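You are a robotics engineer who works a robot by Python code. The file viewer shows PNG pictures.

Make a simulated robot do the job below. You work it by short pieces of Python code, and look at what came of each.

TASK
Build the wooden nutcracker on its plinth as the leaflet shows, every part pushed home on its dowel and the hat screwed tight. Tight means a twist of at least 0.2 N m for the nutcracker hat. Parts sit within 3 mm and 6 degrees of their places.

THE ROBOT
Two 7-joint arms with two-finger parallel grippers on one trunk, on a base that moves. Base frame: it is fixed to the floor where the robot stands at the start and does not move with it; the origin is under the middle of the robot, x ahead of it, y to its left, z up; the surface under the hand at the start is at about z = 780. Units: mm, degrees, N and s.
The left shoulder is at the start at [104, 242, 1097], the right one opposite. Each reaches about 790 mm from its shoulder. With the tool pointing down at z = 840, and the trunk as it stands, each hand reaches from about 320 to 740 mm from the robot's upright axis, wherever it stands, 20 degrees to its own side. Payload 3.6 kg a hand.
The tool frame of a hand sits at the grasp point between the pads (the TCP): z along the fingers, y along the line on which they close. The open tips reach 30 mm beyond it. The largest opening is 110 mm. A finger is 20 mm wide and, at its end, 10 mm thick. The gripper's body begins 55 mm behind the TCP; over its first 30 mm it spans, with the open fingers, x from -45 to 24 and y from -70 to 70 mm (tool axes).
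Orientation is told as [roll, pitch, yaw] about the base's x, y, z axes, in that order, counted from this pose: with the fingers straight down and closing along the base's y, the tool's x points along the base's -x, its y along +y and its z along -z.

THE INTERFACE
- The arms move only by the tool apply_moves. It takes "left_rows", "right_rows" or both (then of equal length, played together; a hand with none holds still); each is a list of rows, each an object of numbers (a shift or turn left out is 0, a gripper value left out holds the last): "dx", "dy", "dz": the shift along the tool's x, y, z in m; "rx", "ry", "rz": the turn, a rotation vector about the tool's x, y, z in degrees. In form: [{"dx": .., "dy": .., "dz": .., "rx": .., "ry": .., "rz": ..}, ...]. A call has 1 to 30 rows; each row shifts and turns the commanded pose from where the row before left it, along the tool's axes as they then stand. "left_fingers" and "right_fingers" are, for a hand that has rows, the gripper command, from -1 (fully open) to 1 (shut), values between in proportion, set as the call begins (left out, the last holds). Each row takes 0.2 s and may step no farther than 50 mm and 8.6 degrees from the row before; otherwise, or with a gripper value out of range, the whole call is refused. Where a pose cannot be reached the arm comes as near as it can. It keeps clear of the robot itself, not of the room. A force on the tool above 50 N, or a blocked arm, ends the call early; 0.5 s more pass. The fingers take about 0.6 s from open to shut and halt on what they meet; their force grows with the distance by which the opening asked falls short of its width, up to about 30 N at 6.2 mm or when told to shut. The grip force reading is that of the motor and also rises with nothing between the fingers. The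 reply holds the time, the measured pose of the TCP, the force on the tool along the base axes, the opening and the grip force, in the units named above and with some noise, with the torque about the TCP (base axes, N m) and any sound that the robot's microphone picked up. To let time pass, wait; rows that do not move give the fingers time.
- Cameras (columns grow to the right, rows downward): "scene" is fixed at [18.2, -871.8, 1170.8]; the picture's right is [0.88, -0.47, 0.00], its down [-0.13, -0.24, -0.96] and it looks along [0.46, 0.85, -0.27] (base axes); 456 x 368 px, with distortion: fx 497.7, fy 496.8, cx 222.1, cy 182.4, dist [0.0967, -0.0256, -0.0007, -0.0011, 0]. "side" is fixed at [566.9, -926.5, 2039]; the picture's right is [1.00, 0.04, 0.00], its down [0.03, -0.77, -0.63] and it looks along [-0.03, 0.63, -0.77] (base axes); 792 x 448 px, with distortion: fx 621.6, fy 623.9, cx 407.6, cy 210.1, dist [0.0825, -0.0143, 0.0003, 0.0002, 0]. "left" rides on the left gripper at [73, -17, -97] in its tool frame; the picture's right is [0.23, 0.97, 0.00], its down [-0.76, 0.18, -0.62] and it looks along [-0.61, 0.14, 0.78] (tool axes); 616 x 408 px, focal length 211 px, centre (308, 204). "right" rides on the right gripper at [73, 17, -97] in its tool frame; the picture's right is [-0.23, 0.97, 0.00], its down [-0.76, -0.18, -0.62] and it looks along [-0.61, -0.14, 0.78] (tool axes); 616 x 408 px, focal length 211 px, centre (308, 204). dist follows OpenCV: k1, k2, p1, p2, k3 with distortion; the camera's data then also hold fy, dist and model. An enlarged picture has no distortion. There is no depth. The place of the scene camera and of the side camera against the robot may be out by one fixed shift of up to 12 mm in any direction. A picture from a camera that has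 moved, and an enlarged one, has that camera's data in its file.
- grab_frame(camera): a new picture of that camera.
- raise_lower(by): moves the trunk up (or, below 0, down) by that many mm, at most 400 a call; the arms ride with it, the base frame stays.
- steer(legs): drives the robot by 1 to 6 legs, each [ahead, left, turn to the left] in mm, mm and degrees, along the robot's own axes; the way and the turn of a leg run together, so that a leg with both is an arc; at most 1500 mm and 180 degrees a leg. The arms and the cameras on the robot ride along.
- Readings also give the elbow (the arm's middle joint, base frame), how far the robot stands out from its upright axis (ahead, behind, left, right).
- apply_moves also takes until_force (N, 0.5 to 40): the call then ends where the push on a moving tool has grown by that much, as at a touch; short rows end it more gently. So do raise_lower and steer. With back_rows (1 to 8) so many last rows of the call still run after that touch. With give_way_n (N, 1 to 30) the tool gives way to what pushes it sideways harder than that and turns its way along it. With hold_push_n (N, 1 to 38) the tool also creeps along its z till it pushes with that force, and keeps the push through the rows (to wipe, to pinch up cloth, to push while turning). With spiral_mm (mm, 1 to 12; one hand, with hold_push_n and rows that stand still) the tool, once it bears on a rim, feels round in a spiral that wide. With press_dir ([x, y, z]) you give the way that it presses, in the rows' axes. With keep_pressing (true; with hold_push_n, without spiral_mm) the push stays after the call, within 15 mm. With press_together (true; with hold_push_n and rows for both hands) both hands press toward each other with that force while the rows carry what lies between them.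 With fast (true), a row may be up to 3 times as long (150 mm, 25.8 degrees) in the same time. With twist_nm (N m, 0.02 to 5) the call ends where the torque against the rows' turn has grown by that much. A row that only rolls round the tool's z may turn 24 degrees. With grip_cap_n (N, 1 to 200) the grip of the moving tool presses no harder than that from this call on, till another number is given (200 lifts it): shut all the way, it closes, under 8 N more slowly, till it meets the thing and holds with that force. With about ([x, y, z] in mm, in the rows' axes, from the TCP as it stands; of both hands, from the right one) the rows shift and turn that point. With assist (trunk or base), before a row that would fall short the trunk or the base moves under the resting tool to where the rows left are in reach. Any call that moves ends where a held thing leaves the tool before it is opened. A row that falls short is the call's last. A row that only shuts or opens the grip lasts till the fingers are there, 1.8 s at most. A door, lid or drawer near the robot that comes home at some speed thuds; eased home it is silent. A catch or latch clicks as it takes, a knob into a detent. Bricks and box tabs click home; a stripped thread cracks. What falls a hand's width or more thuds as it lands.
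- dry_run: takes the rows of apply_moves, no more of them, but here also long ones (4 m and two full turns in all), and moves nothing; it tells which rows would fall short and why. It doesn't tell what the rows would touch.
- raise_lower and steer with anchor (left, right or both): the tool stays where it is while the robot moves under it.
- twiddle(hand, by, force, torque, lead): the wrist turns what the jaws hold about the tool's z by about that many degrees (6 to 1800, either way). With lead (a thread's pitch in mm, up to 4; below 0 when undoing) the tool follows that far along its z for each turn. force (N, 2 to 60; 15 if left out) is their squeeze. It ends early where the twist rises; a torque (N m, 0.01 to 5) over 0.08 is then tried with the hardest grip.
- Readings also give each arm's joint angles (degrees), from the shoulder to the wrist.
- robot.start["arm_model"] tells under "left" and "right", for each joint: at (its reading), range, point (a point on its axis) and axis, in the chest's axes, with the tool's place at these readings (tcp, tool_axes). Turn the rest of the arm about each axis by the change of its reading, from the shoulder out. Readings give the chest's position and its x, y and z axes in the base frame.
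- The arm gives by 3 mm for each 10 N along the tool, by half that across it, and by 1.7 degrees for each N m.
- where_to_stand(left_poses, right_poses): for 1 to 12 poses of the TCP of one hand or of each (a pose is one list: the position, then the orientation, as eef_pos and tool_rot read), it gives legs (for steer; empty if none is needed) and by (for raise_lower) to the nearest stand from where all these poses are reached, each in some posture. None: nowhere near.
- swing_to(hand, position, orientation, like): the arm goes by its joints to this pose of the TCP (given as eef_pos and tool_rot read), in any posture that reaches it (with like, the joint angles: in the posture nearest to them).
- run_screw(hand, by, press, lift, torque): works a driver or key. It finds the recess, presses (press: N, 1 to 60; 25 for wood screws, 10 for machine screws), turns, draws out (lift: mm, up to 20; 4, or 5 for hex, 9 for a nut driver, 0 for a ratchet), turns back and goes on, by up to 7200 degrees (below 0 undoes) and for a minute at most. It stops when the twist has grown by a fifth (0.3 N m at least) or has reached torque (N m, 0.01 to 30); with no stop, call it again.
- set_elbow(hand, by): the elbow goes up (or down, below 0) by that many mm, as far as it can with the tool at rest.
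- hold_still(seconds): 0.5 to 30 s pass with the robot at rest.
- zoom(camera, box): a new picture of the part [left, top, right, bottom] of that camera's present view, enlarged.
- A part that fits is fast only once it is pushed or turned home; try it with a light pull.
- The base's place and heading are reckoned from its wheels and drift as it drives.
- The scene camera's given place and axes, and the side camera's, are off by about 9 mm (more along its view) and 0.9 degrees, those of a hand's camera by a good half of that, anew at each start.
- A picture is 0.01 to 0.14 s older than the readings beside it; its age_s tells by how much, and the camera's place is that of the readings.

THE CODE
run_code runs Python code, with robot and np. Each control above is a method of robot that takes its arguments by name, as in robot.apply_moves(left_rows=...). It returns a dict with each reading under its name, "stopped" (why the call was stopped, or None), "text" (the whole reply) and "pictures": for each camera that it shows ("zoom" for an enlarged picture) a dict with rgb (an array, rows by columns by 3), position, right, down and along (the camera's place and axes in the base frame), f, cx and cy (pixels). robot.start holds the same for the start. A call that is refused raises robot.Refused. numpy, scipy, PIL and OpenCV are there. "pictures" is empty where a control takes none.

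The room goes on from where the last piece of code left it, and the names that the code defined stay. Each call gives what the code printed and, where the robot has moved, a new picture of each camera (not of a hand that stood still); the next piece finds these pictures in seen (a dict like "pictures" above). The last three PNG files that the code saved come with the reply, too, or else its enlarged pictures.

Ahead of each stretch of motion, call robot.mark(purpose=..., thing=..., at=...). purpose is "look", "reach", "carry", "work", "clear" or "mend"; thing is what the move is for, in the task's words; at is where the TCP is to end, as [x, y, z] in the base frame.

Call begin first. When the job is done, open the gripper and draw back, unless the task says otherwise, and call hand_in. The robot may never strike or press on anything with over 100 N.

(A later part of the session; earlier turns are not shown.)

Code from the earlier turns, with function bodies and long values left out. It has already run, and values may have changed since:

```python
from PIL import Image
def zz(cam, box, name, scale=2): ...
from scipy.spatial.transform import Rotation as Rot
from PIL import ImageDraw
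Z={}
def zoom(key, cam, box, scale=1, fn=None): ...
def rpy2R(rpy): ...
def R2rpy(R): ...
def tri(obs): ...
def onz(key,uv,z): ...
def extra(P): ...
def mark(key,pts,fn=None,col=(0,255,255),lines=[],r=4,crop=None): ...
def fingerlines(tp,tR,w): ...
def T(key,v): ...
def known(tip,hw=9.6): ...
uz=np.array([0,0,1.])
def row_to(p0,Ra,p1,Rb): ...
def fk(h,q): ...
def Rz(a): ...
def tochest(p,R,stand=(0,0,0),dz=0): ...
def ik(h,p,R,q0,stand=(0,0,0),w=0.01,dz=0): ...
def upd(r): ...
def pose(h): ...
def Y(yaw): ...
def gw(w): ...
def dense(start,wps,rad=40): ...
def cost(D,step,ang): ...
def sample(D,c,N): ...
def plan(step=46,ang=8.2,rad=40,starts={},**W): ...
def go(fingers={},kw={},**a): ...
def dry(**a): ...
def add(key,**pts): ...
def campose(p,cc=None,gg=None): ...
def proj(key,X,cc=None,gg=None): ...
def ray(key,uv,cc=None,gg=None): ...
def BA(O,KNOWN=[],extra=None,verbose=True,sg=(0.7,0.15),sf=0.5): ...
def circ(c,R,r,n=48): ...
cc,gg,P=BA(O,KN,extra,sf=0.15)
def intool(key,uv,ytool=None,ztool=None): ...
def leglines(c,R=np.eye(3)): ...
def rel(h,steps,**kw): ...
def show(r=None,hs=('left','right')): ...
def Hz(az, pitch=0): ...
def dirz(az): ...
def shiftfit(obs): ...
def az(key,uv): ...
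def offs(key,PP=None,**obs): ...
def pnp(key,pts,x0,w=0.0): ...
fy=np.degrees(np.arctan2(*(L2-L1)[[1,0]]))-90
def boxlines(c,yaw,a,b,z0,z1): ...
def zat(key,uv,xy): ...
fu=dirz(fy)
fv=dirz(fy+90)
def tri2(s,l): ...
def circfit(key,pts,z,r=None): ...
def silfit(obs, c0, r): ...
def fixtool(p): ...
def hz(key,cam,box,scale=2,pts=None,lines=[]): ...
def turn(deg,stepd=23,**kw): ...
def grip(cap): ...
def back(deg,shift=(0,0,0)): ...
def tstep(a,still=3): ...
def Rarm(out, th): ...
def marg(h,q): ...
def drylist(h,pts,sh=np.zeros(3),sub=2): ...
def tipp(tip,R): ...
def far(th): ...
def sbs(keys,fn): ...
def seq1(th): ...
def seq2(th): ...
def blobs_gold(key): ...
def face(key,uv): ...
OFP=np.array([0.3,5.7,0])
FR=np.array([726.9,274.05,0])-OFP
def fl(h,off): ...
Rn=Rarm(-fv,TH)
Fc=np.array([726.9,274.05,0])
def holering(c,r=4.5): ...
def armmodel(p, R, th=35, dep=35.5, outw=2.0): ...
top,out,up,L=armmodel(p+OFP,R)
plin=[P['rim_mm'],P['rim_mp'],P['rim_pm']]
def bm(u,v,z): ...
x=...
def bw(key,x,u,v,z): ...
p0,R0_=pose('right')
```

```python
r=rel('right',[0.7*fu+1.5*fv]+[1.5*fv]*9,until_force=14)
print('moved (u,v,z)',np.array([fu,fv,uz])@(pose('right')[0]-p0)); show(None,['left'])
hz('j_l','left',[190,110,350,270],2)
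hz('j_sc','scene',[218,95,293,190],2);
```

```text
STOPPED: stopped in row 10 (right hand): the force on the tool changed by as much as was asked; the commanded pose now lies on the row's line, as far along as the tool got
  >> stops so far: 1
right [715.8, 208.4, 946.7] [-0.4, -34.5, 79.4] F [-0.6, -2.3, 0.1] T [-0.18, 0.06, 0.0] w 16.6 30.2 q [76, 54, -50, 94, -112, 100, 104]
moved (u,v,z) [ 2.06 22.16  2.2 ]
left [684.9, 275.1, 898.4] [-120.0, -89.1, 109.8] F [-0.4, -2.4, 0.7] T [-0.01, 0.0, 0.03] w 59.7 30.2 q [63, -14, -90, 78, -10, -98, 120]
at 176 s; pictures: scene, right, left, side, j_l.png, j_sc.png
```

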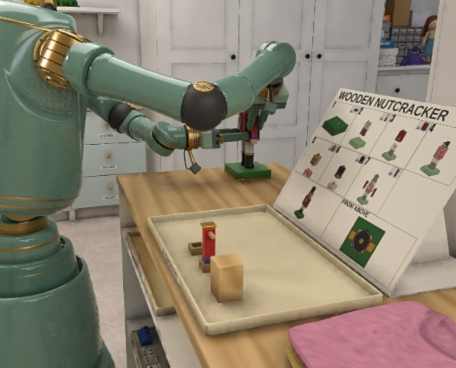

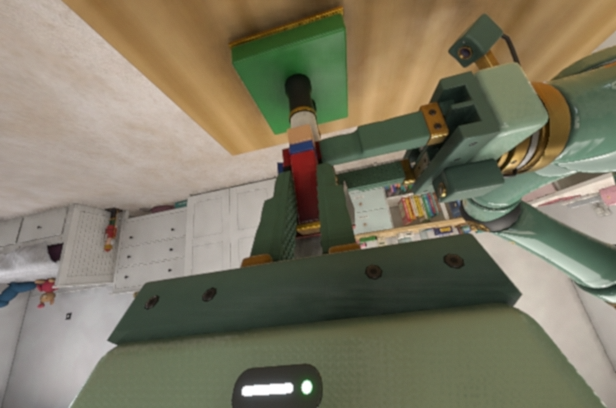

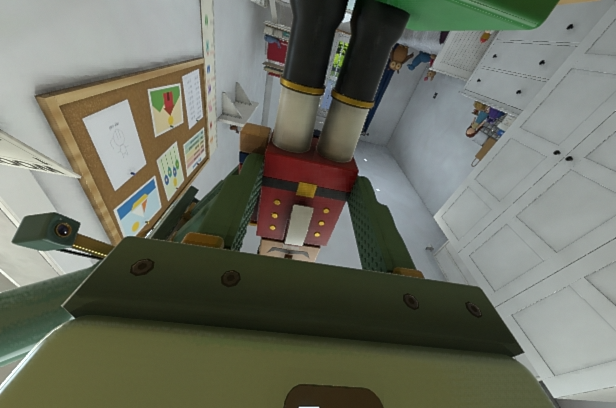

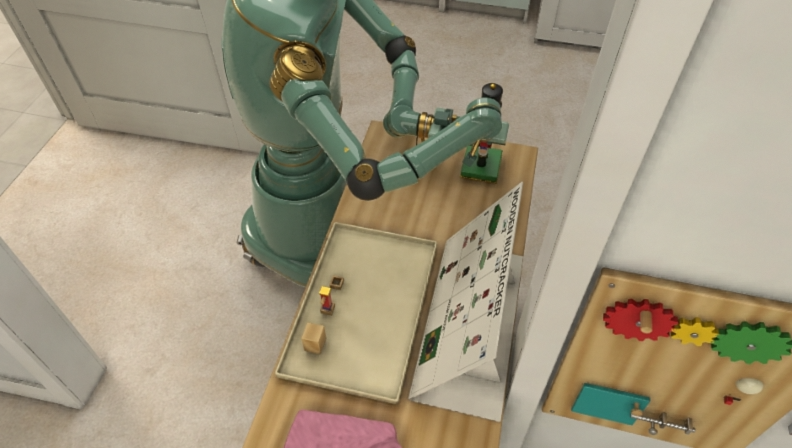

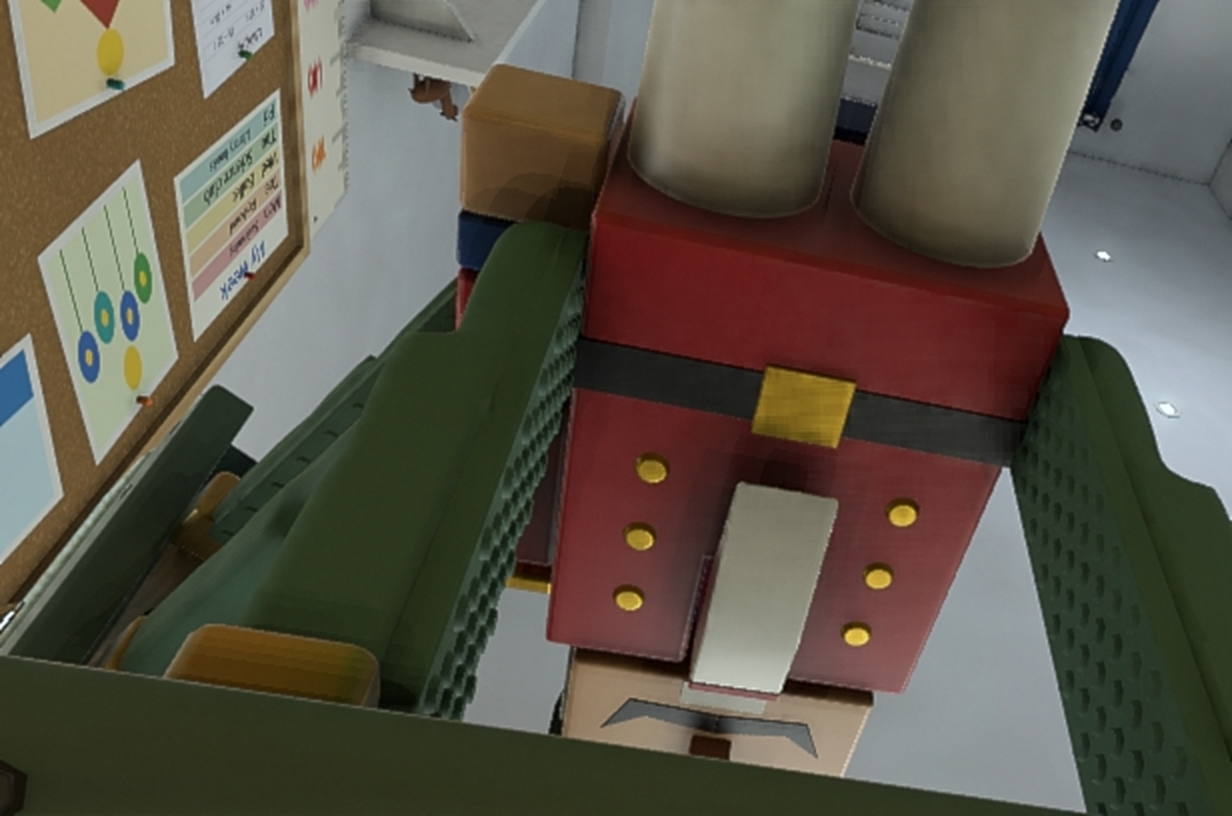

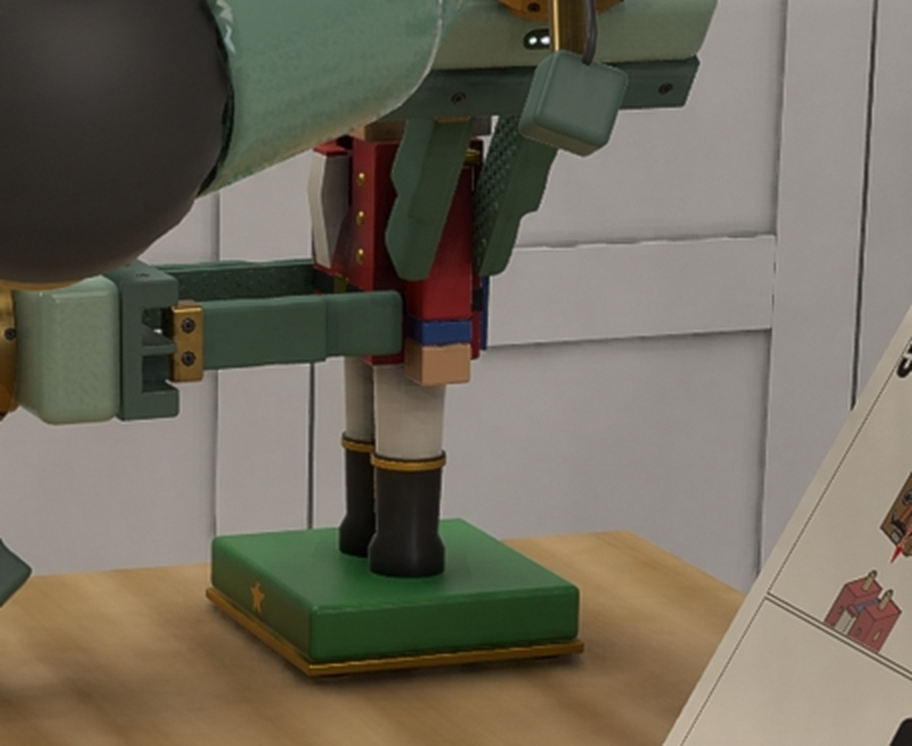

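```python
print(r['text'])
x=pnp('j_l',[(bm(-20,-30,881),(593,213)),(bm(-20,30,881),(1071,313)),(bm(-20,-30,956),(545,641)),(bm(-20,30,956),(906,693))],[-20,0,43,0,0,0],w=1.0)
Ls=[[bw('j_l',x,u,v,877),bw('j_l',x,u,v,951)] for u,v in((-8.5,-30),(-8.5,-46))]+[[bw('j_l',x,u,v,877) for u,v in((-8.5,-46),(-8.5,-30),(8.5,-30),(8.5,-46),(-8.5,-46))]]
hz('j_l3','left',[225,115,285,175],2,lines=Ls)
hz('j_l4','left',[230,175,290,245],2,lines=Ls);
```

```text
time: 175.6
left_eef_pos: [684.9, 275.1, 898.4]
left_tool_rot: [-120.0, -89.1, 109.8]
left_ft_force: [-0.4, -2.4, 0.7]
left_ft_torque: [-0.01, 0.0, 0.03]
left_grip_width: 59.7
left_finger_force: 30.2
left_joint angles: [63.2, -14.4, -90.2, 77.6, -10.5, -97.9, 119.5]
left_elbow: [484.8, 598.0, 910.7]
right_eef_pos: [715.8, 208.4, 946.7]
right_tool_rot: [-0.4, -34.5, 79.4]
right_ft_force: [-0.6, -2.3, 0.1]
right_ft_torque: [-0.18, 0.06, 0.0]
right_grip_width: 16.6
right_finger_force: 30.2
right_joint angles: [75.6, 54.1, -49.8, 94.0, -111.5, 100.0, 104.0]
right_elbow: [444.6, -18.7, 1023.1]
right joints allow a turn about the tool's z of: [70.0, -270.0]
trunk travel left (down, up): [-218.0, 545.0]
robot x, y, heading: [157.1, 461.3, -0.1]
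stands out: [613.0, 315.0, 306.0, 558.0]
chest position: [239.1, 463.1, 1104.4]
chest axes: [[0.973, -0.0003, -0.231], [0.0004, 1.0, 0.0006], [0.231, -0.0006, 0.973]]
stops so far: 1
stopped in row 10 (right hand): the force on the tool changed by as much as was asked; the commanded pose now lies on the row's line, as far along as the tool got
in tool [-22.98   0.03  46.     0.71  -0.02  -0.06] rms 0.49655810416420665
at 176 s; pictures: j_l3.png, j_l4.png
```

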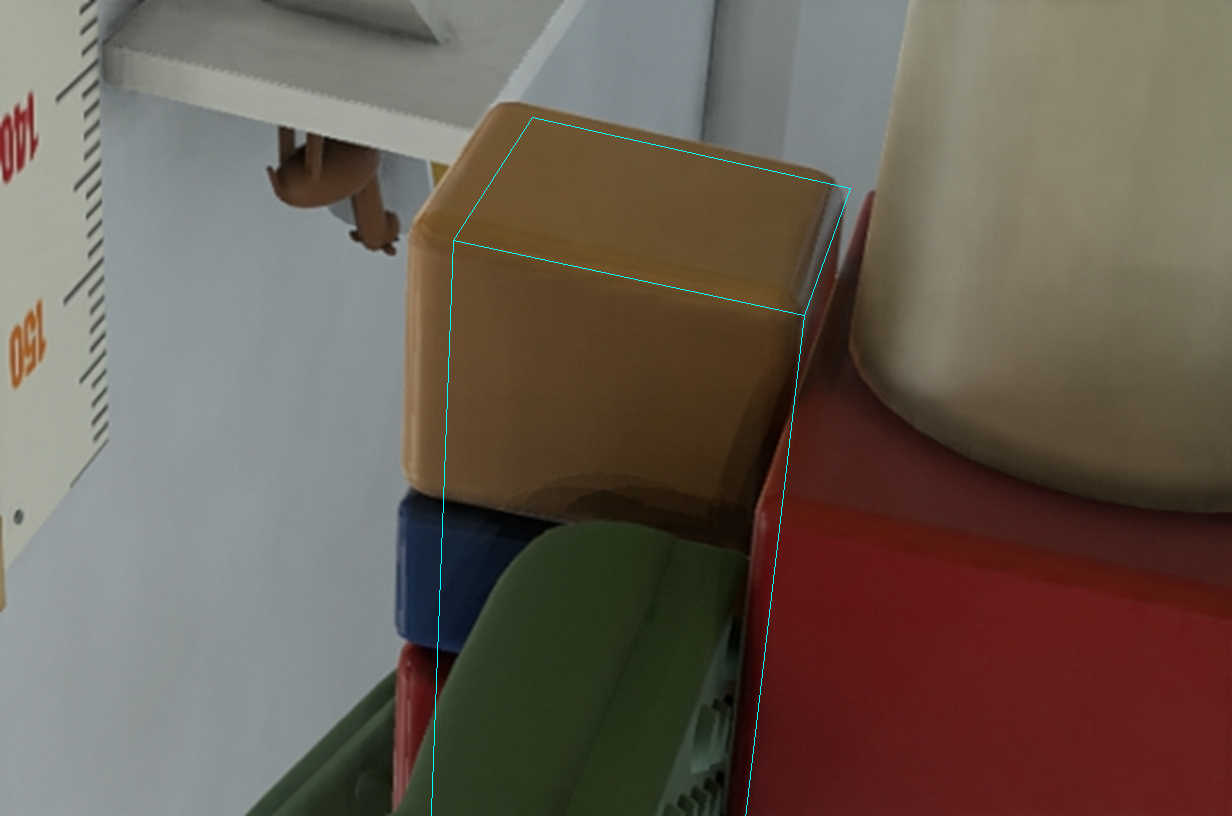

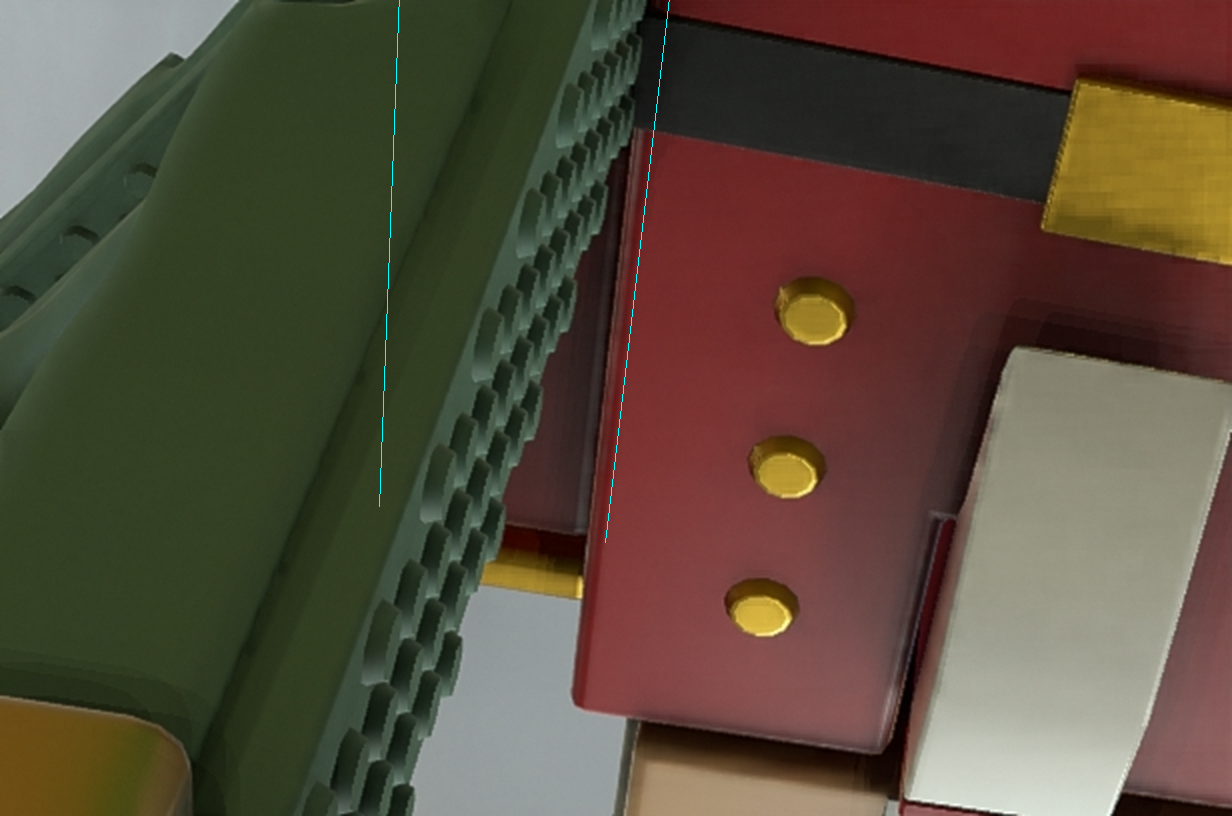

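```python
robot.mark(purpose='work',thing='first arm: light pull to check the fit',at=[float(v) for v in pose('right')[0]-3*fv])
r=rel('right',[-1*fv]*3+[0*fv]*3); print([l for l in r['text'].split('\n') if 'mean' in l])
show(None,['left'])
hz('k_l3','left',[225,115,285,175],2,lines=Ls)
hz('k_l4','left',[230,175,290,245],2,lines=Ls);
```

```text
>> stops so far: 1
right [717.2, 206.7, 946.1] [-0.3, -35.0, 79.6] F [0.1, 0.4, 1.8] T [0.08, 0.0, -0.01] w 16.6 29.8 q [75, 54, -50, 94, -111, 100, 104]
['left_mean force: [-0.44, -4.47, -0.35]', 'right_mean force: [-0.36, 0.7, 1.9]']
left [684.7, 274.8, 898.2] [-122.1, -89.4, 111.6] F [-1.0, -4.8, -1.2] T [0.14, 0.02, -0.16] w 59.7 29.7 q [63, -14, -90, 78, -10, -98, 119]
at 177 s; pictures: scene, side, k_l3.png, k_l4.png
```

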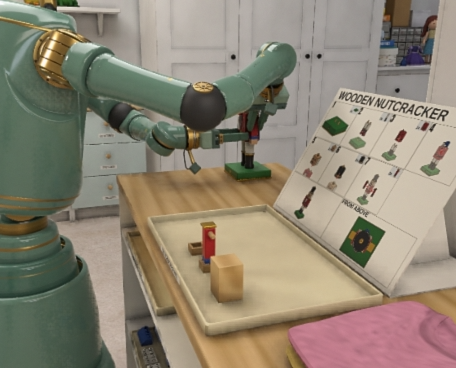

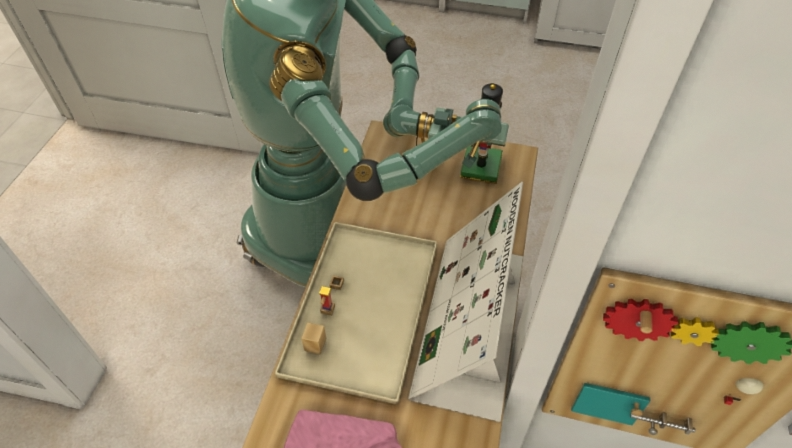

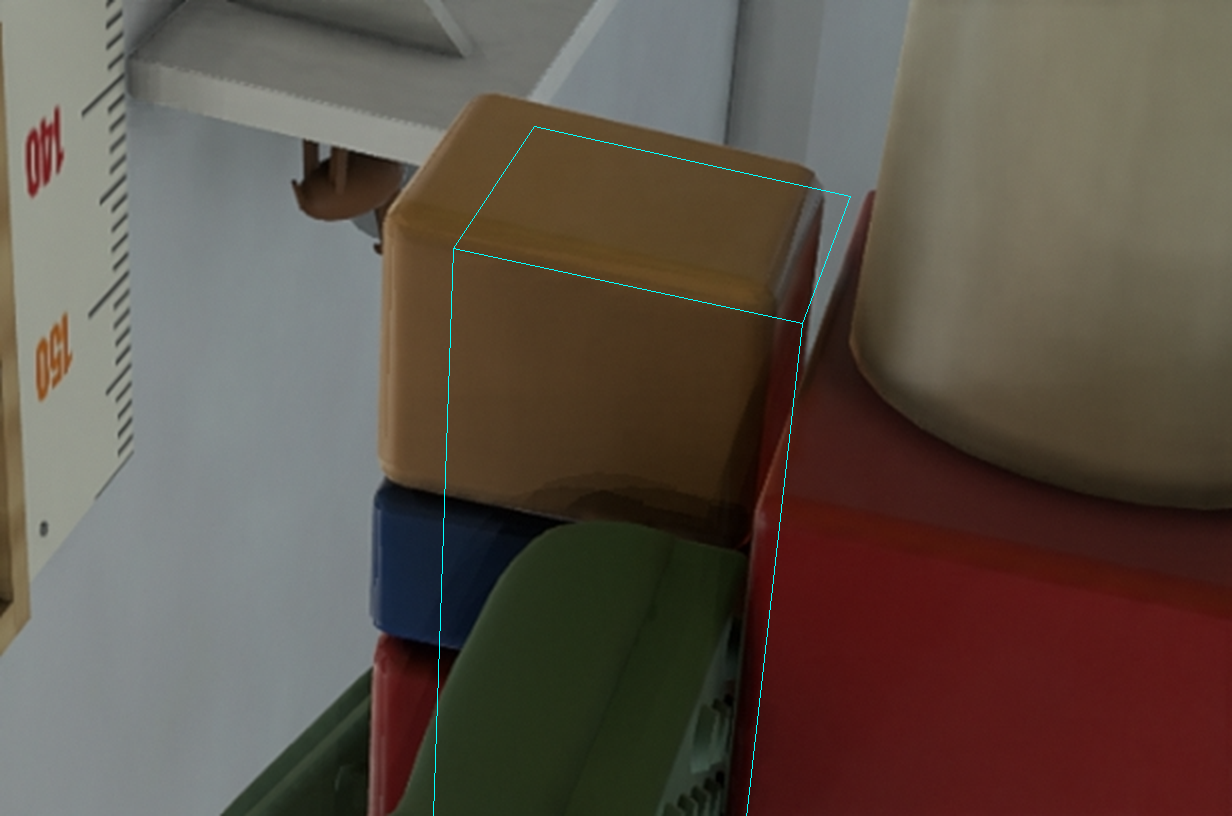

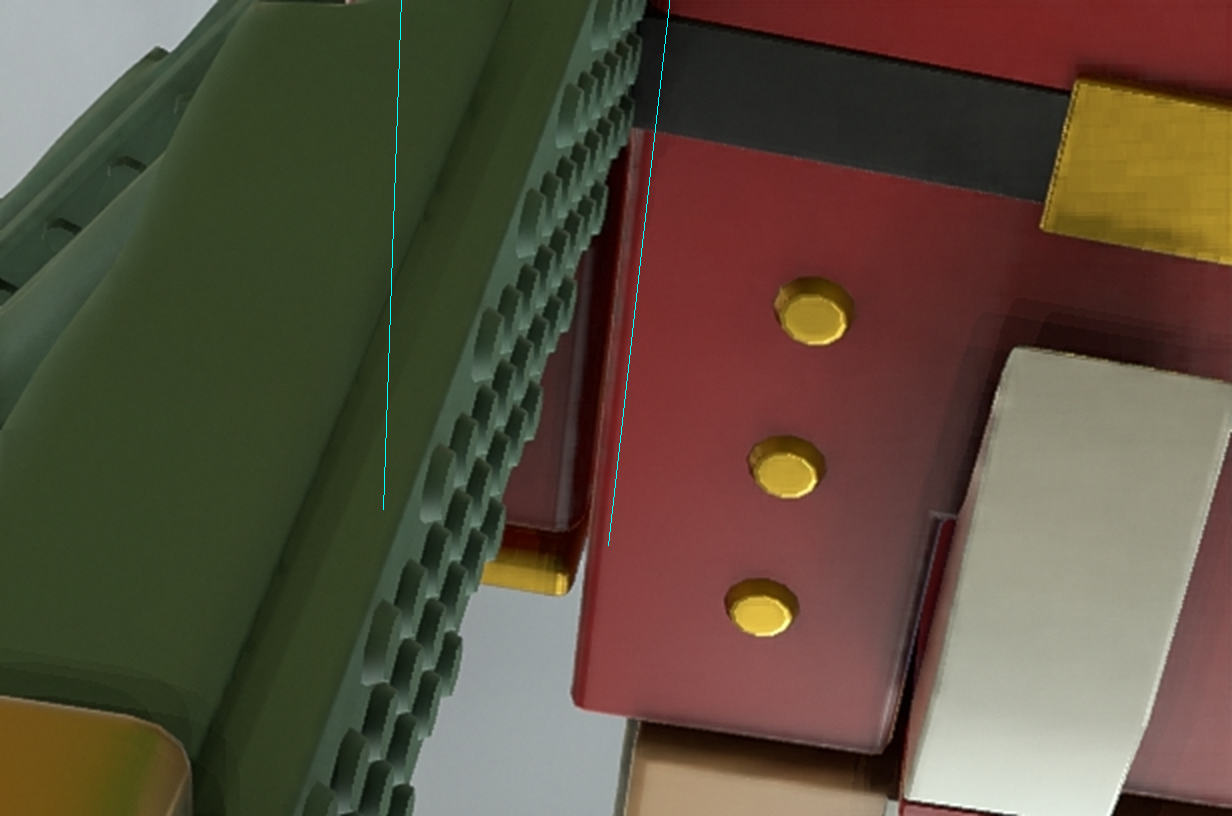

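```python
rows=[]
for k,p in Z.items():
    rd=p.get('rd')
    if rd and 'time' in rd:
        rows.append((rd['time'],k,p.get('cam'),rd.get('right_eef_pos'),rd.get('right_tool_rot'),rd.get('right_ft_force'),rd.get('right_grip_width')))
    else: rows.append((-1,k,p.get('cam'),np.round(p['tp'],1).tolist() if 'tp' in p else None,np.round(np.degrees(np.arctan2(-p['tR'][1,0],-p['tR'][0,0])),1) if 'tR' in p else None,None,None))
for q in rows: print(q)
```

```text
'right', [424.2, -213.6, 1105.0], np.float64(0.0), None, None)
(-1, 'l_a', 'left', [326.9, 123.9, 1084.3], np.float64(0.1), None, None)
(-1, 'sc_g', 'scene', None, None, None, None)
(-1, 'sd_g', 'side', None, None, None, None)
(-1, 'r_f1', 'right', [424.2, -213.6, 1105.0], np.float64(0.0), None, None)
(-1, 'r_f2', 'right', [424.2, -213.6, 1105.0], np.float64(0.0), None, None)
(-1, 'l_f1', 'left', [326.9, 123.9, 1084.3], np.float64(0.1), None, None)
(-1, 'l_f2', 'left', [326.9, 123.9, 1084.3], np.float64(0.1), None, None)
(-1, 'sd_f', 'side', None, None, None, None)
(-1, 'sd_L', 'side', None, None, None, None)
(-1, 'sc_L', 'scene', None, None, None, None)
(-1, 'l_j', 'left', [326.9, 123.9, 1084.3], np.float64(0.1), None, None)
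(-1, 'sd_base', 'side', None, None, None, None)
(-1, 'r1_a', 'right', [378.4, -314.2, 919.4], np.float64(-10.0), None, None)
(-1, 'r1_b', 'right', [378.4, -314.2, 919.4], np.float64(-10.0), None, None)
(-1, 'l1_a', 'left', [519.3, -76.4, 920.6], np.float64(-0.0), None, None)
(-1, 'l1_b', 'left', [519.3, -76.4, 920.6], np.float64(-0.0), None, None)
(-1, 'l1_c', 'left', [519.3, -76.4, 920.6], np.float64(-0.0), None, None)
(-1, 'r2_a', 'right', [536.5, 30.3, 975.7], np.float64(-10.0), None, None)
(-1, 'r2_b', 'right', [536.5, 30.3, 975.7], np.float64(-10.0), None, None)
(-1, 'l2_a', 'left', [670.1, 273.5, 963.5], np.float64(0.1), None, None)
(-1, 'r2_c', 'right', [536.5, 30.3, 975.7], np.float64(-10.0), None, None)
(-1, 's2', 'scene', None, None, None, None)
(-1, 'd2', 'side', None, None, None, None)
(-1, 's3', 'scene', None, None, None, None)
(-1, 'd3', 'side', None, None, None, None)
(-1, 'r3', 'right', [535.1, 28.5, 974.6], np.float64(-10.0), None, None)
(-1, 'l3', 'left', [731.3, 281.6, 885.2], np.float64(0.1), None, None)
(-1, 's4', 'side', None, None, None, None)
(-1, 'r4', 'right', [535.2, 28.2, 974.5], np.float64(-10.0), None, None)
(-1, 's5', 'scene', None, None, None, None)
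(-1, 'd5', 'side', None, None, None, None)
(-1, 'r5', 'right', [722.6, 250.5, 891.2], np.float64(-100.0), None, None)
(-1, 'l5', 'left', [604.4, 386.5, 925.3], np.float64(-35.4), None, None)
(-1, 's6', 'scene', None, None, None, None)
(-1, 'r7', 'right', [489.0, -250.9, 925.0], np.float64(-119.4), None, None)
(-1, 's7', 'scene', None, None, None, None)
(-1, 'd7', 'side', None, None, None, None)
(-1, 'r8', 'right', [485.6, -249.8, 844.3], np.float64(-119.3), None, None)
(-1, 's8', 'scene', None, None, None, None)
(-1, 's9', 'scene', None, None, None, None)
(-1, 'd9', 'side', None, None, None, None)
(-1, 'l9', 'left', [605.2, 386.3, 926.6], np.float64(-35.6), None, None)
(-1, 'l10', 'left', [603.8, 387.7, 926.6], np.float64(-39.7), None, None)
(-1, 's11', 'scene', None, None, None, None)
(-1, 'l11', 'left', [605.7, 387.1, 926.7], np.float64(-42.1), None, None)
(-1, 's12', 'scene', None, None, None, None)
(-1, 'l12', 'left', [605.7, 387.1, 926.7], np.float64(-42.1), None, None)
(-1, 'l13', 'left', [605.7, 387.1, 926.7], np.float64(-42.1), None, None)
(-1, 's13', 'scene', None, None, None, None)
(-1, 'l14', 'left', [606.3, 386.9, 925.9], np.float64(-35.8), None, None)
(-1, 'r15', 'right', [727.2, 267.4, 991.2], np.float64(169.5), None, None)
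(-1, 'l15', 'left', [606.3, 386.9, 925.9], np.float64(-35.8), None, None)
(-1, 'r16', 'right', [342.2, -293.1, 924.5], np.float64(169.4), None, None)
(-1, 'r17', 'right', [346.2, -294.3, 859.4], np.float64(169.8), None, None)
(-1, 's17', 'scene', None, None, None, None)
(-1, 'r18', 'right', [732.6, 265.6, 1004.5], np.float64(79.3), None, None)
(-1, 's18', 'scene', None, None, None, None)
(-1, 'l18', 'left', [605.8, 386.3, 923.9], np.float64(-36.6), None, None)
(-1, 's19', 'scene', None, None, None, None)
(-1, 'l19', 'left', [605.7, 386.2, 923.8], np.float64(-35.8), None, None)
(-1, 'r19', 'right', [728.7, 268.2, 977.2], np.float64(79.4), None, None)
(-1, 'd19', 'side', None, None, None, None)
(-1, 's20', 'scene', None, None, None, None)
(-1, 'r20', 'right', [727.5, 267.7, 953.4], np.float64(79.4), None, None)
(-1, 'r21', 'right', [519.7, -333.5, 898.1], np.float64(171.7), None, None)
(-1, 'l21', 'left', [605.7, 386.1, 923.9], np.float64(-39.3), None, None)
(-1, 'd21', 'side', None, None, None, None)
(-1, 'r22', 'right', [516.7, -331.0, 823.5], np.float64(171.2), None, None)
(-1, 's22', 'scene', None, None, None, None)
(-1, 's23', 'scene', None, None, None, None)
(-1, 'l23', 'left', [605.9, 386.3, 923.8], np.float64(-36.6), None, None)
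(-1, 'r23', 'right', [726.4, 270.1, 1013.5], np.float64(169.5), None, None)
(-1, 's24', 'scene', None, None, None, None)
(-1, 'l24', 'left', [605.7, 386.3, 923.9], np.float64(-35.1), None, None)
(-1, 's25', 'scene', None, None, None, None)
(-1, 'l25', 'left', [606.0, 387.6, 924.4], np.float64(-36.1), None, None)
(-1, 'r26', 'right', [428.4, -126.6, 894.3], np.float64(169.0), None, None)
(-1, 'l26', 'left', [637.2, 284.7, 898.9], np.float64(83.2), None, None)
(-1, 'l27', 'left', [637.2, 284.7, 898.9], np.float64(83.2), None, None)
(-1, 'd27', 'side', None, None, None, None)
(-1, 'd28', 'side', None, None, None, None)
(-1, 'r28', 'right', [431.0, -129.3, 825.7], np.float64(169.6), None, None)
(-1, 's29', 'scene', None, None, None, None)
(-1, 'd29', 'side', None, None, None, None)
(-1, 'r29', 'right', [727.4, 273.1, 1055.4], np.float64(-19.9), None, None)
(-1, 's30', 'scene', None, None, None, None)
(-1, 's31', 'scene', None, None, None, None)
(-1, 's32', 'scene', None, None, None, None)
(-1, 's33', 'scene', None, None, None, None)
(-1, 's34', 'scene', None, None, None, None)
(-1, 's35', 'scene', None, None, None, None)
(-1, 's36', 'scene', None, None, None, None)
(-1, 'r36', 'right', [727.7, 269.4, 1042.1], np.float64(154.2), None, None)
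(-1, 'l36', 'left', [685.1, 278.3, 897.1], np.float64(159.5), None, None)
(-1, 's0', 'side', None, None, None, None)
(-1, 's1', 'scene', None, None, None, None)
(-1, 'l_pre', 'left', [685.1, 278.2, 897.1], np.float64(161.7), None, None)
(-1, 'sd_pre', 'side', None, None, None, None)
(-1, 'sc_pre', 'scene', None, None, None, None)
(-1, 'l_pre2', 'left', [688.3, 277.5, 895.9], np.float64(164.8), None, None)
(-1, 'sd_pre2', 'side', None, None, None, None)
(-1, 'sc_pre2', 'scene', None, None, None, None)
(-1, 'l_post', 'left', [686.8, 275.1, 897.3], np.float64(149.2), None, None)
(-1, 'sd_post', 'side', None, None, None, None)
(-1, 'sc_post', 'scene', None, None, None, None)
(-1, 'b1', 'side', None, None, None, None)
(-1, 'b2', 'scene', None, None, None, None)
(-1, 'sd0', None, None, None, None, None)
(-1, 'r1', 'right', [381.4, -89.1, 901.5], np.float64(-100.2), None, None)
(-1, 'sd1', 'side', None, None, None, None)
(-1, 'sc1', 'scene', None, None, None, None)
(-1, 'r1b', 'right', [378.7, -117.6, 852.0], np.float64(-100.2), None, None)
(-1, 'r2', 'right', [378.4, -117.5, 852.6], np.float64(-99.7), None, None)
(-1, 'h_sc', 'scene', None, None, None, None)
(-1, 'h_sd', 'side', None, None, None, None)
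(-1, 'd_sc', 'scene', None, None, None, None)
(-1, 'i_sc', 'scene', None, None, None, None)
(-1, 'i_sd', 'side', None, None, None, None)
(-1, 'i_r', 'right', [709.4, 187.8, 943.8], np.float64(79.7), None, None)
(-1, 'i_l', 'left', [686.9, 275.2, 897.1], np.float64(165.6), None, None)
(-1, 'i_r2', 'right', [709.4, 187.8, 943.8], np.float64(79.7), None, None)
(-1, 'i_r3', 'right', [709.4, 187.8, 943.8], np.float64(79.7), None, None)
(-1, 'i_l2', 'left', [686.9, 275.2, 897.1], np.float64(165.6), None, None)
(-1, 'i_l3', 'left', [686.9, 275.2, 897.1], np.float64(165.6), None, None)
(-1, 'j_l', 'left', [685.6, 276.7, 898.6], np.float64(110.2), None, None)
(-1, 'j_sc', 'scene', None, None, None, None)
(-1, 'j_r', 'right', [714.7, 203.2, 947.0], np.float64(79.2), None, None)
(-1, 'j_l3', 'left', [685.6, 276.7, 898.6], np.float64(110.2), None, None)
(-1, 'j_l4', 'left', [685.6, 276.7, 898.6], np.float64(110.2), None, None)
(-1, 'k_l3', 'left', [685.6, 276.9, 898.2], np.float64(115.1), None, None)
(-1, 'k_l4', 'left', [685.6, 276.9, 898.2], np.float64(115.1), None, None)
at 177 s; pictures: none, as the robot has not moved
```

```python
print(list(Z.keys())[:45])
def grid(keys,fn,h=400,cols=3):
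    ims=[Image.fromarray(Z[k]['rgb']) for k in keys]; ims=[i.resize((int(i.width*h/i.height),h),Image.LANCZOS) for i in ims]
    w=max(i.width for i in ims); n=len(ims); im=Image.new('RGB',(w*cols,h*((n+cols-1)//cols)))
    for j,(k,i) in enumerate(zip(keys,ims)):
        ImageDraw.Draw(i).text((5,5),k,fill=(0,255,255)); im.paste(i,(w*(j%cols),h*(j//cols)))
    im.save(fn)
grid(['r1_a','r1_b','l1_a','l1_b','l1_c','l2_a'],'g1.png')
grid(['r2_a','r2_b','r2_c','l3','r5','l5'],'g2.png')
grid(['s5','d5','s6','s9','s11','s12'],'g3.png')
```

```text
['sc_pl', 'sd_pl', 'r_pl', 'l_pl', 'sc_a', 'sc_b', 'sc_c', 'sd_a', 'sd_b', 'r_a', 'r_b', 'r_c', 'l_a', 'sc_g', 'sd_g', 'r_f1', 'r_f2', 'l_f1', 'l_f2', 'sd_f', 'sd_L', 'sc_L', 'l_j', 'sd_base', 'r1_a', 'r1_b', 'l1_a', 'l1_b', 'l1_c', 'r2_a', 'r2_b', 'l2_a', 'r2_c', 's2', 'd2', 's3', 'd3', 'r3', 'l3', 's4', 'r4', 's5', 'd5', 'r5', 'l5']
at 177 s; pictures: g1.png, g2.png
```

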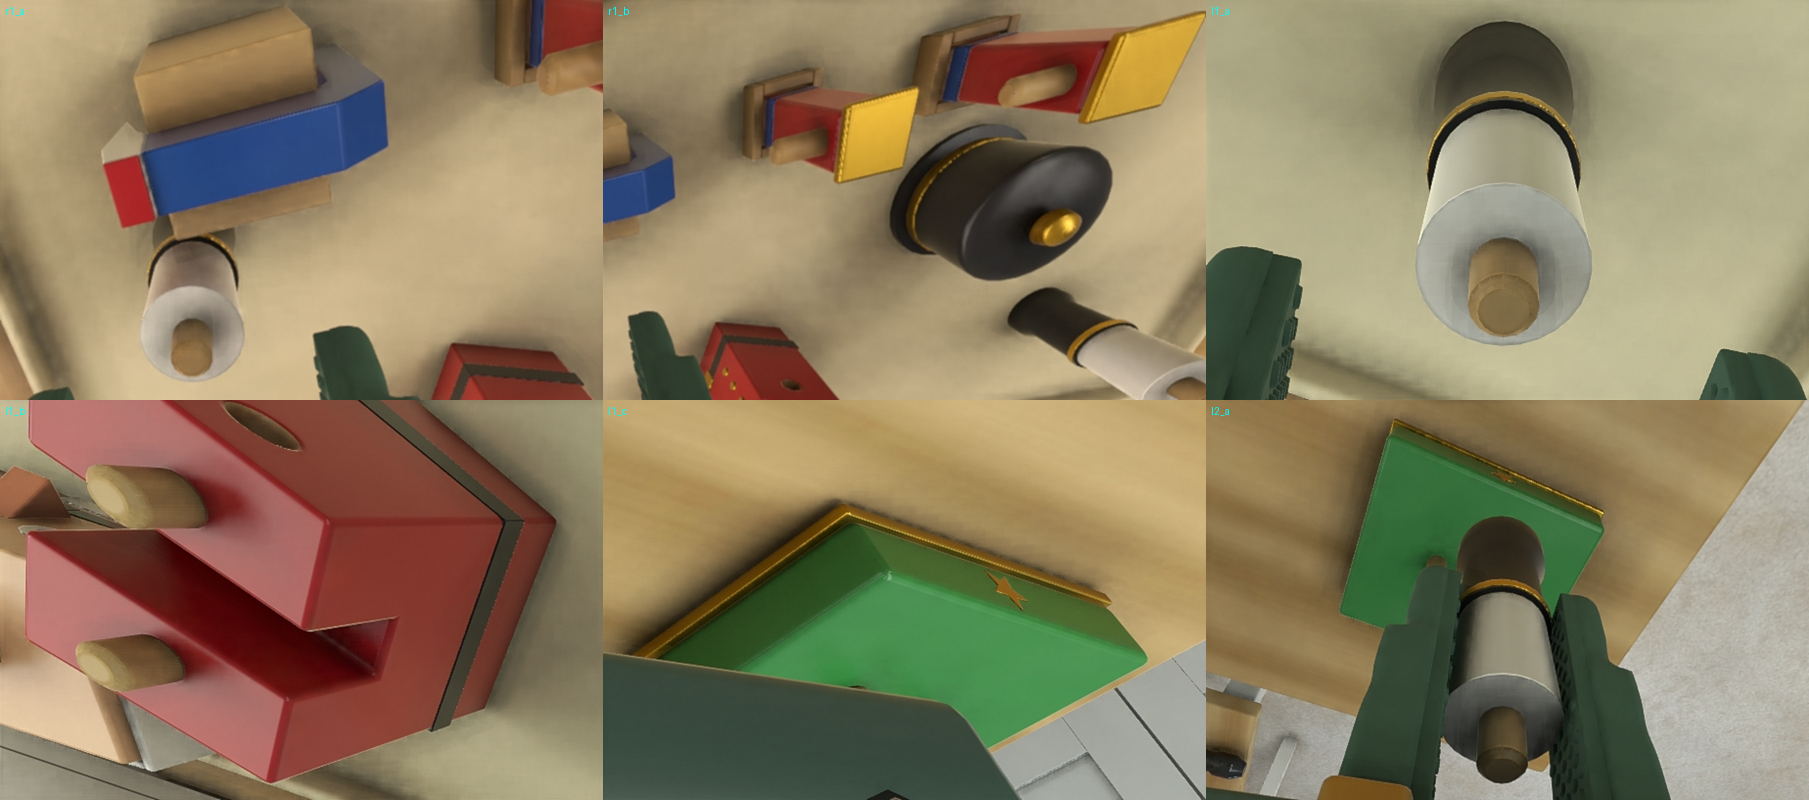

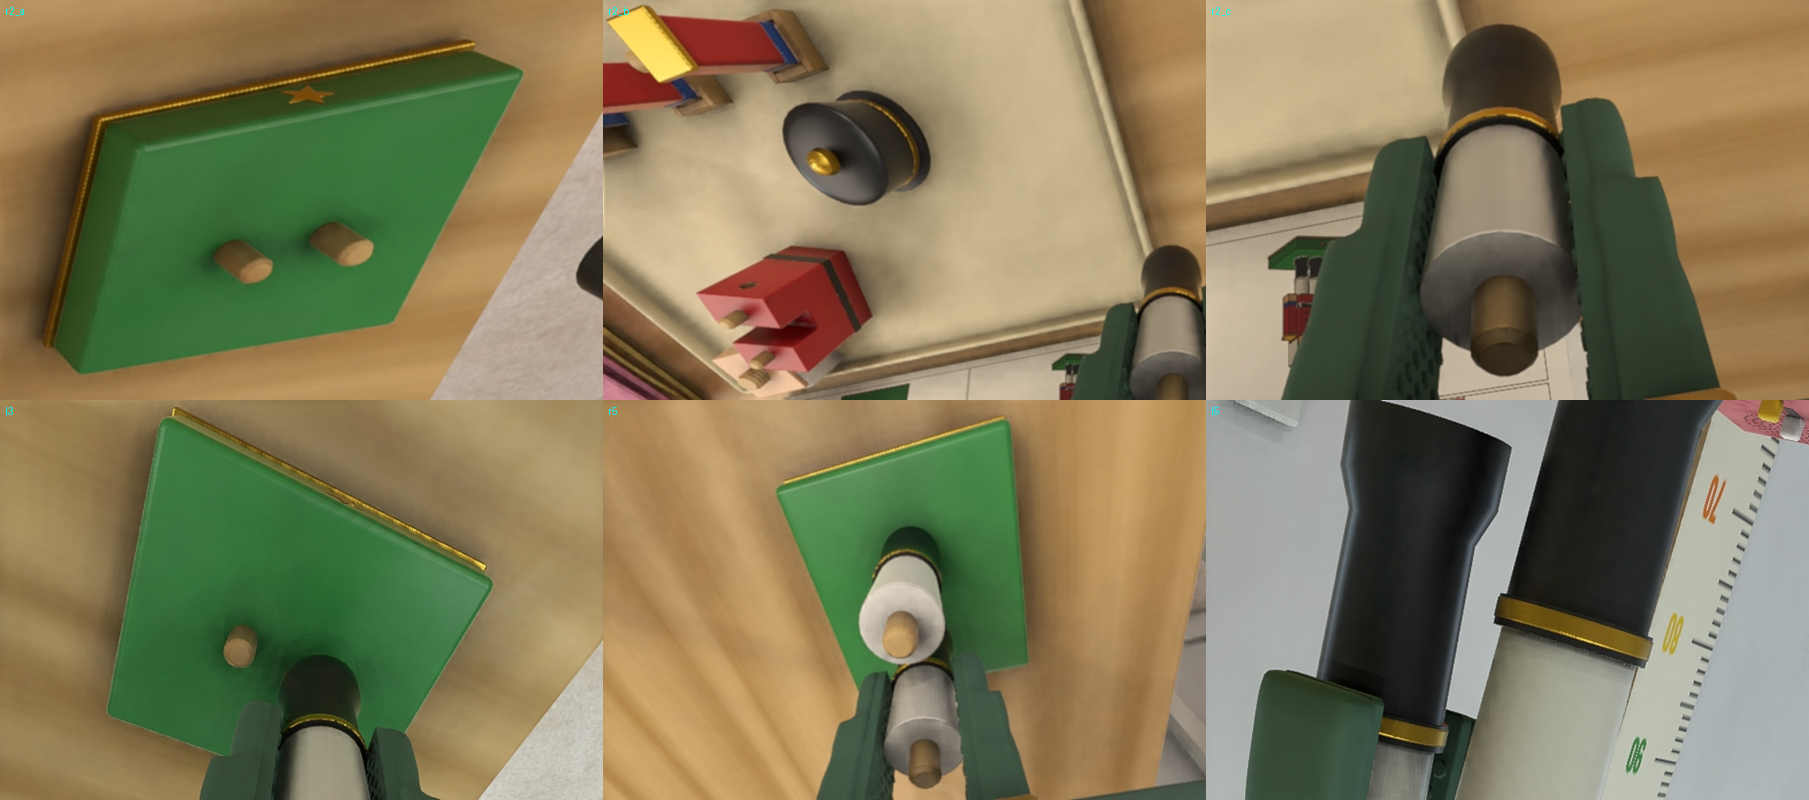

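```python
grid(['s5','s6','s9','s11','s12','s13'],'g3.png')
grid(['l9','l10','l11','l12','l13','l14'],'g4.png')
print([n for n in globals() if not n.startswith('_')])
```

```text
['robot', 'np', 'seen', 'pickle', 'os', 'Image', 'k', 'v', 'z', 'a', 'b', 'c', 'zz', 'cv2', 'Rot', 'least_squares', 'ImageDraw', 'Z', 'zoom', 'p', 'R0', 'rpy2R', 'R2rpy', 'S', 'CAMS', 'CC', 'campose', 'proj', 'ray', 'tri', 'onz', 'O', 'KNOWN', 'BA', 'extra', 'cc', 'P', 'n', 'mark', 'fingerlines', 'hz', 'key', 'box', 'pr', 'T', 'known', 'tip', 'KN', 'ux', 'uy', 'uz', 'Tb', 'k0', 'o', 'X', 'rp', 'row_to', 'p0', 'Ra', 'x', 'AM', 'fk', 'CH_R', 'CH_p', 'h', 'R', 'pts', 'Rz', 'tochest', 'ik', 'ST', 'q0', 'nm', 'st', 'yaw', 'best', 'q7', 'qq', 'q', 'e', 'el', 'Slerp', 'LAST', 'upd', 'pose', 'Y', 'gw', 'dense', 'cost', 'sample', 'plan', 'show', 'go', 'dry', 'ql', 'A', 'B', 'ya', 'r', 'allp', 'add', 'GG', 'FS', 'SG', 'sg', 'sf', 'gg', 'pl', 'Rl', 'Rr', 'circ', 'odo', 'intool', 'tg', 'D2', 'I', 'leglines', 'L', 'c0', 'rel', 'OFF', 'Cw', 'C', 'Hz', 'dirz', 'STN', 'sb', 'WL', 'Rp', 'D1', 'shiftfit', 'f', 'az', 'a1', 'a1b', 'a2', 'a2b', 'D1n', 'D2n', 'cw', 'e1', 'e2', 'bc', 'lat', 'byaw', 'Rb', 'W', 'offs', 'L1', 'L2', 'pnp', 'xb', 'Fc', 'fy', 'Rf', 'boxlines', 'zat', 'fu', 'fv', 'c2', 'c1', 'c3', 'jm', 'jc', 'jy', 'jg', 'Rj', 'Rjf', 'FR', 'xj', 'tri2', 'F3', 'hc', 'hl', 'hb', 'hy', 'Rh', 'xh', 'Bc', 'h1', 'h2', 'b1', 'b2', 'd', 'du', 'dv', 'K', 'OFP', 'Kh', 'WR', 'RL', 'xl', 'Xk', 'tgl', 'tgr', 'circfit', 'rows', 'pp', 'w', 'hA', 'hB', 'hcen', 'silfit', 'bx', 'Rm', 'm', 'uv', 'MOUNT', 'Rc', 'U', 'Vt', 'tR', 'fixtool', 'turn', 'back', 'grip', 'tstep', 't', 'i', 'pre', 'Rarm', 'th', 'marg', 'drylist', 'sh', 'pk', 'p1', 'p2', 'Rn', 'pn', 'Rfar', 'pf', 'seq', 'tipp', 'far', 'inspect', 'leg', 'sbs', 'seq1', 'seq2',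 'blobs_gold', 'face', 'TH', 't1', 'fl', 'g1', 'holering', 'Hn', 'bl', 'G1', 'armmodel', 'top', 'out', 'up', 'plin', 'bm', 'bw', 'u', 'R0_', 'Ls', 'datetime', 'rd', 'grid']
at 177 s; pictures: g3.png, g4.png
```

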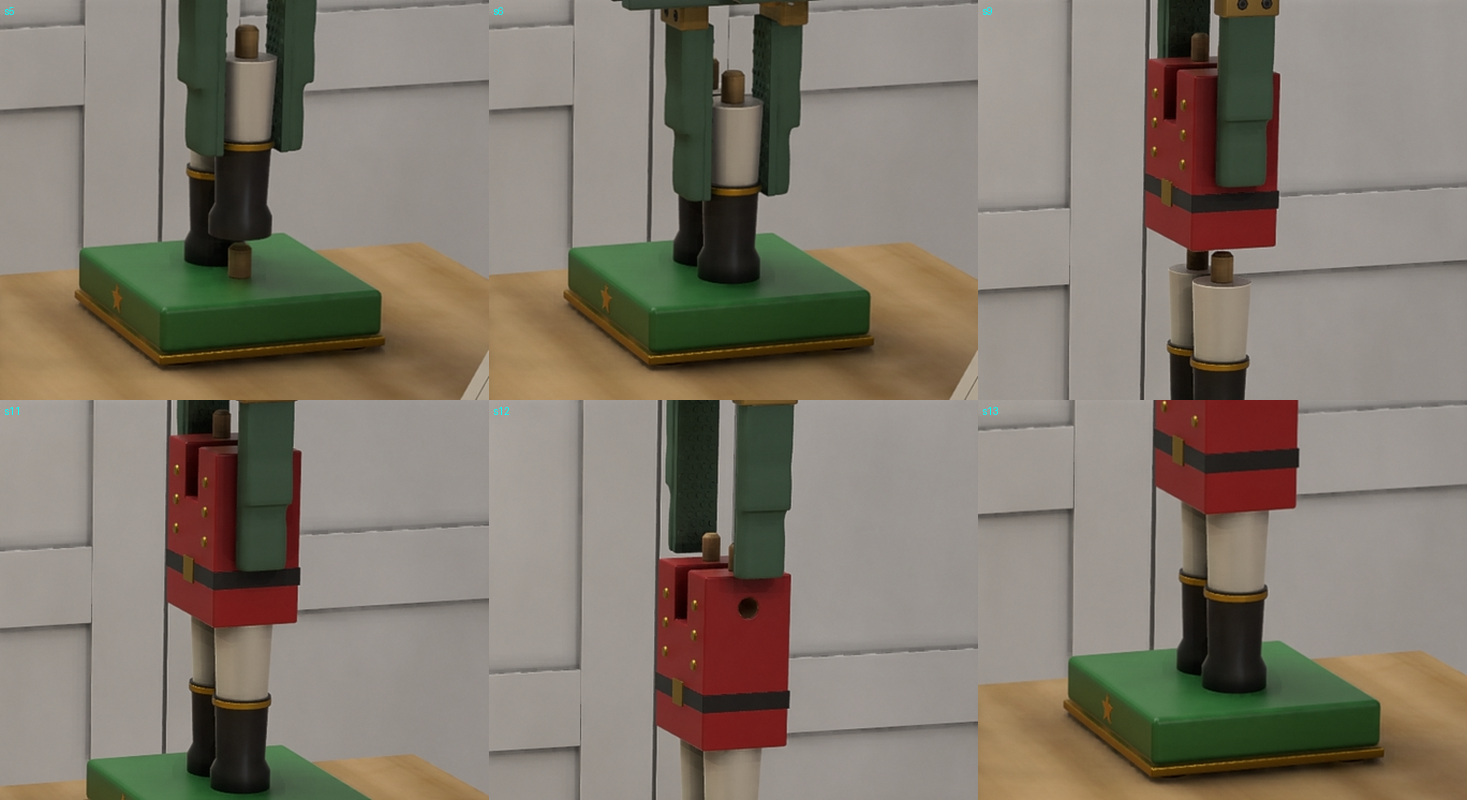

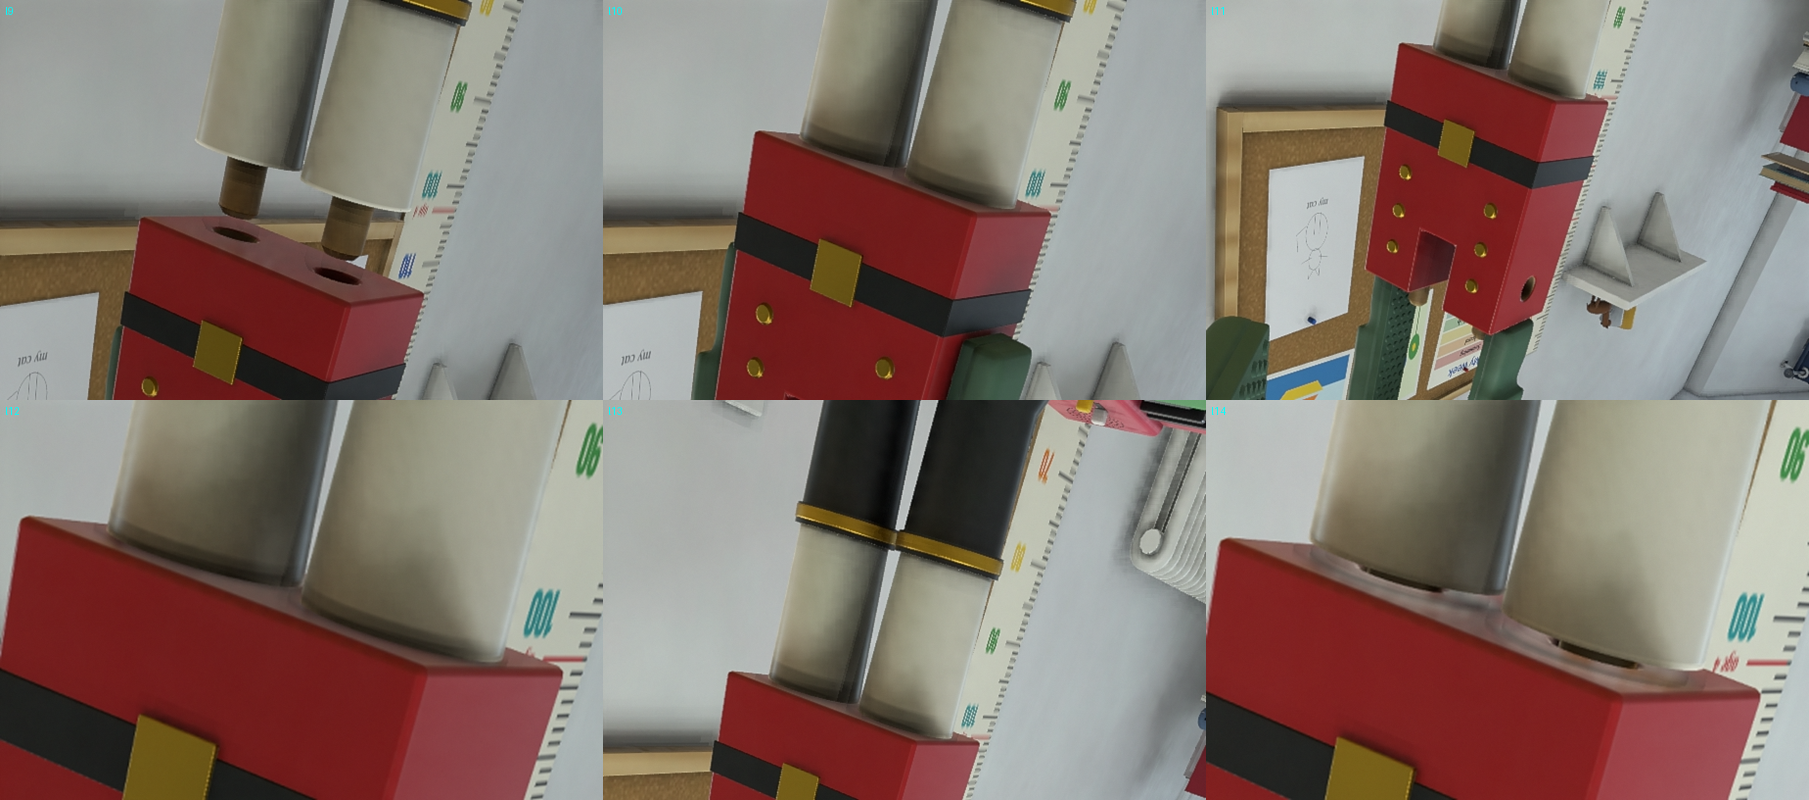

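```python
def leaf(keyp,cam,box,src,dst,size,fn):
    pass
hz('lf1','scene',[318,100,394,162],2)
hz('lf2','scene',[380,108,456,185],2)
hz('lf3','scene',[285,150,400,235],2);
```

```text
at 177 s; pictures: lf1.png, lf2.png, lf3.png
```

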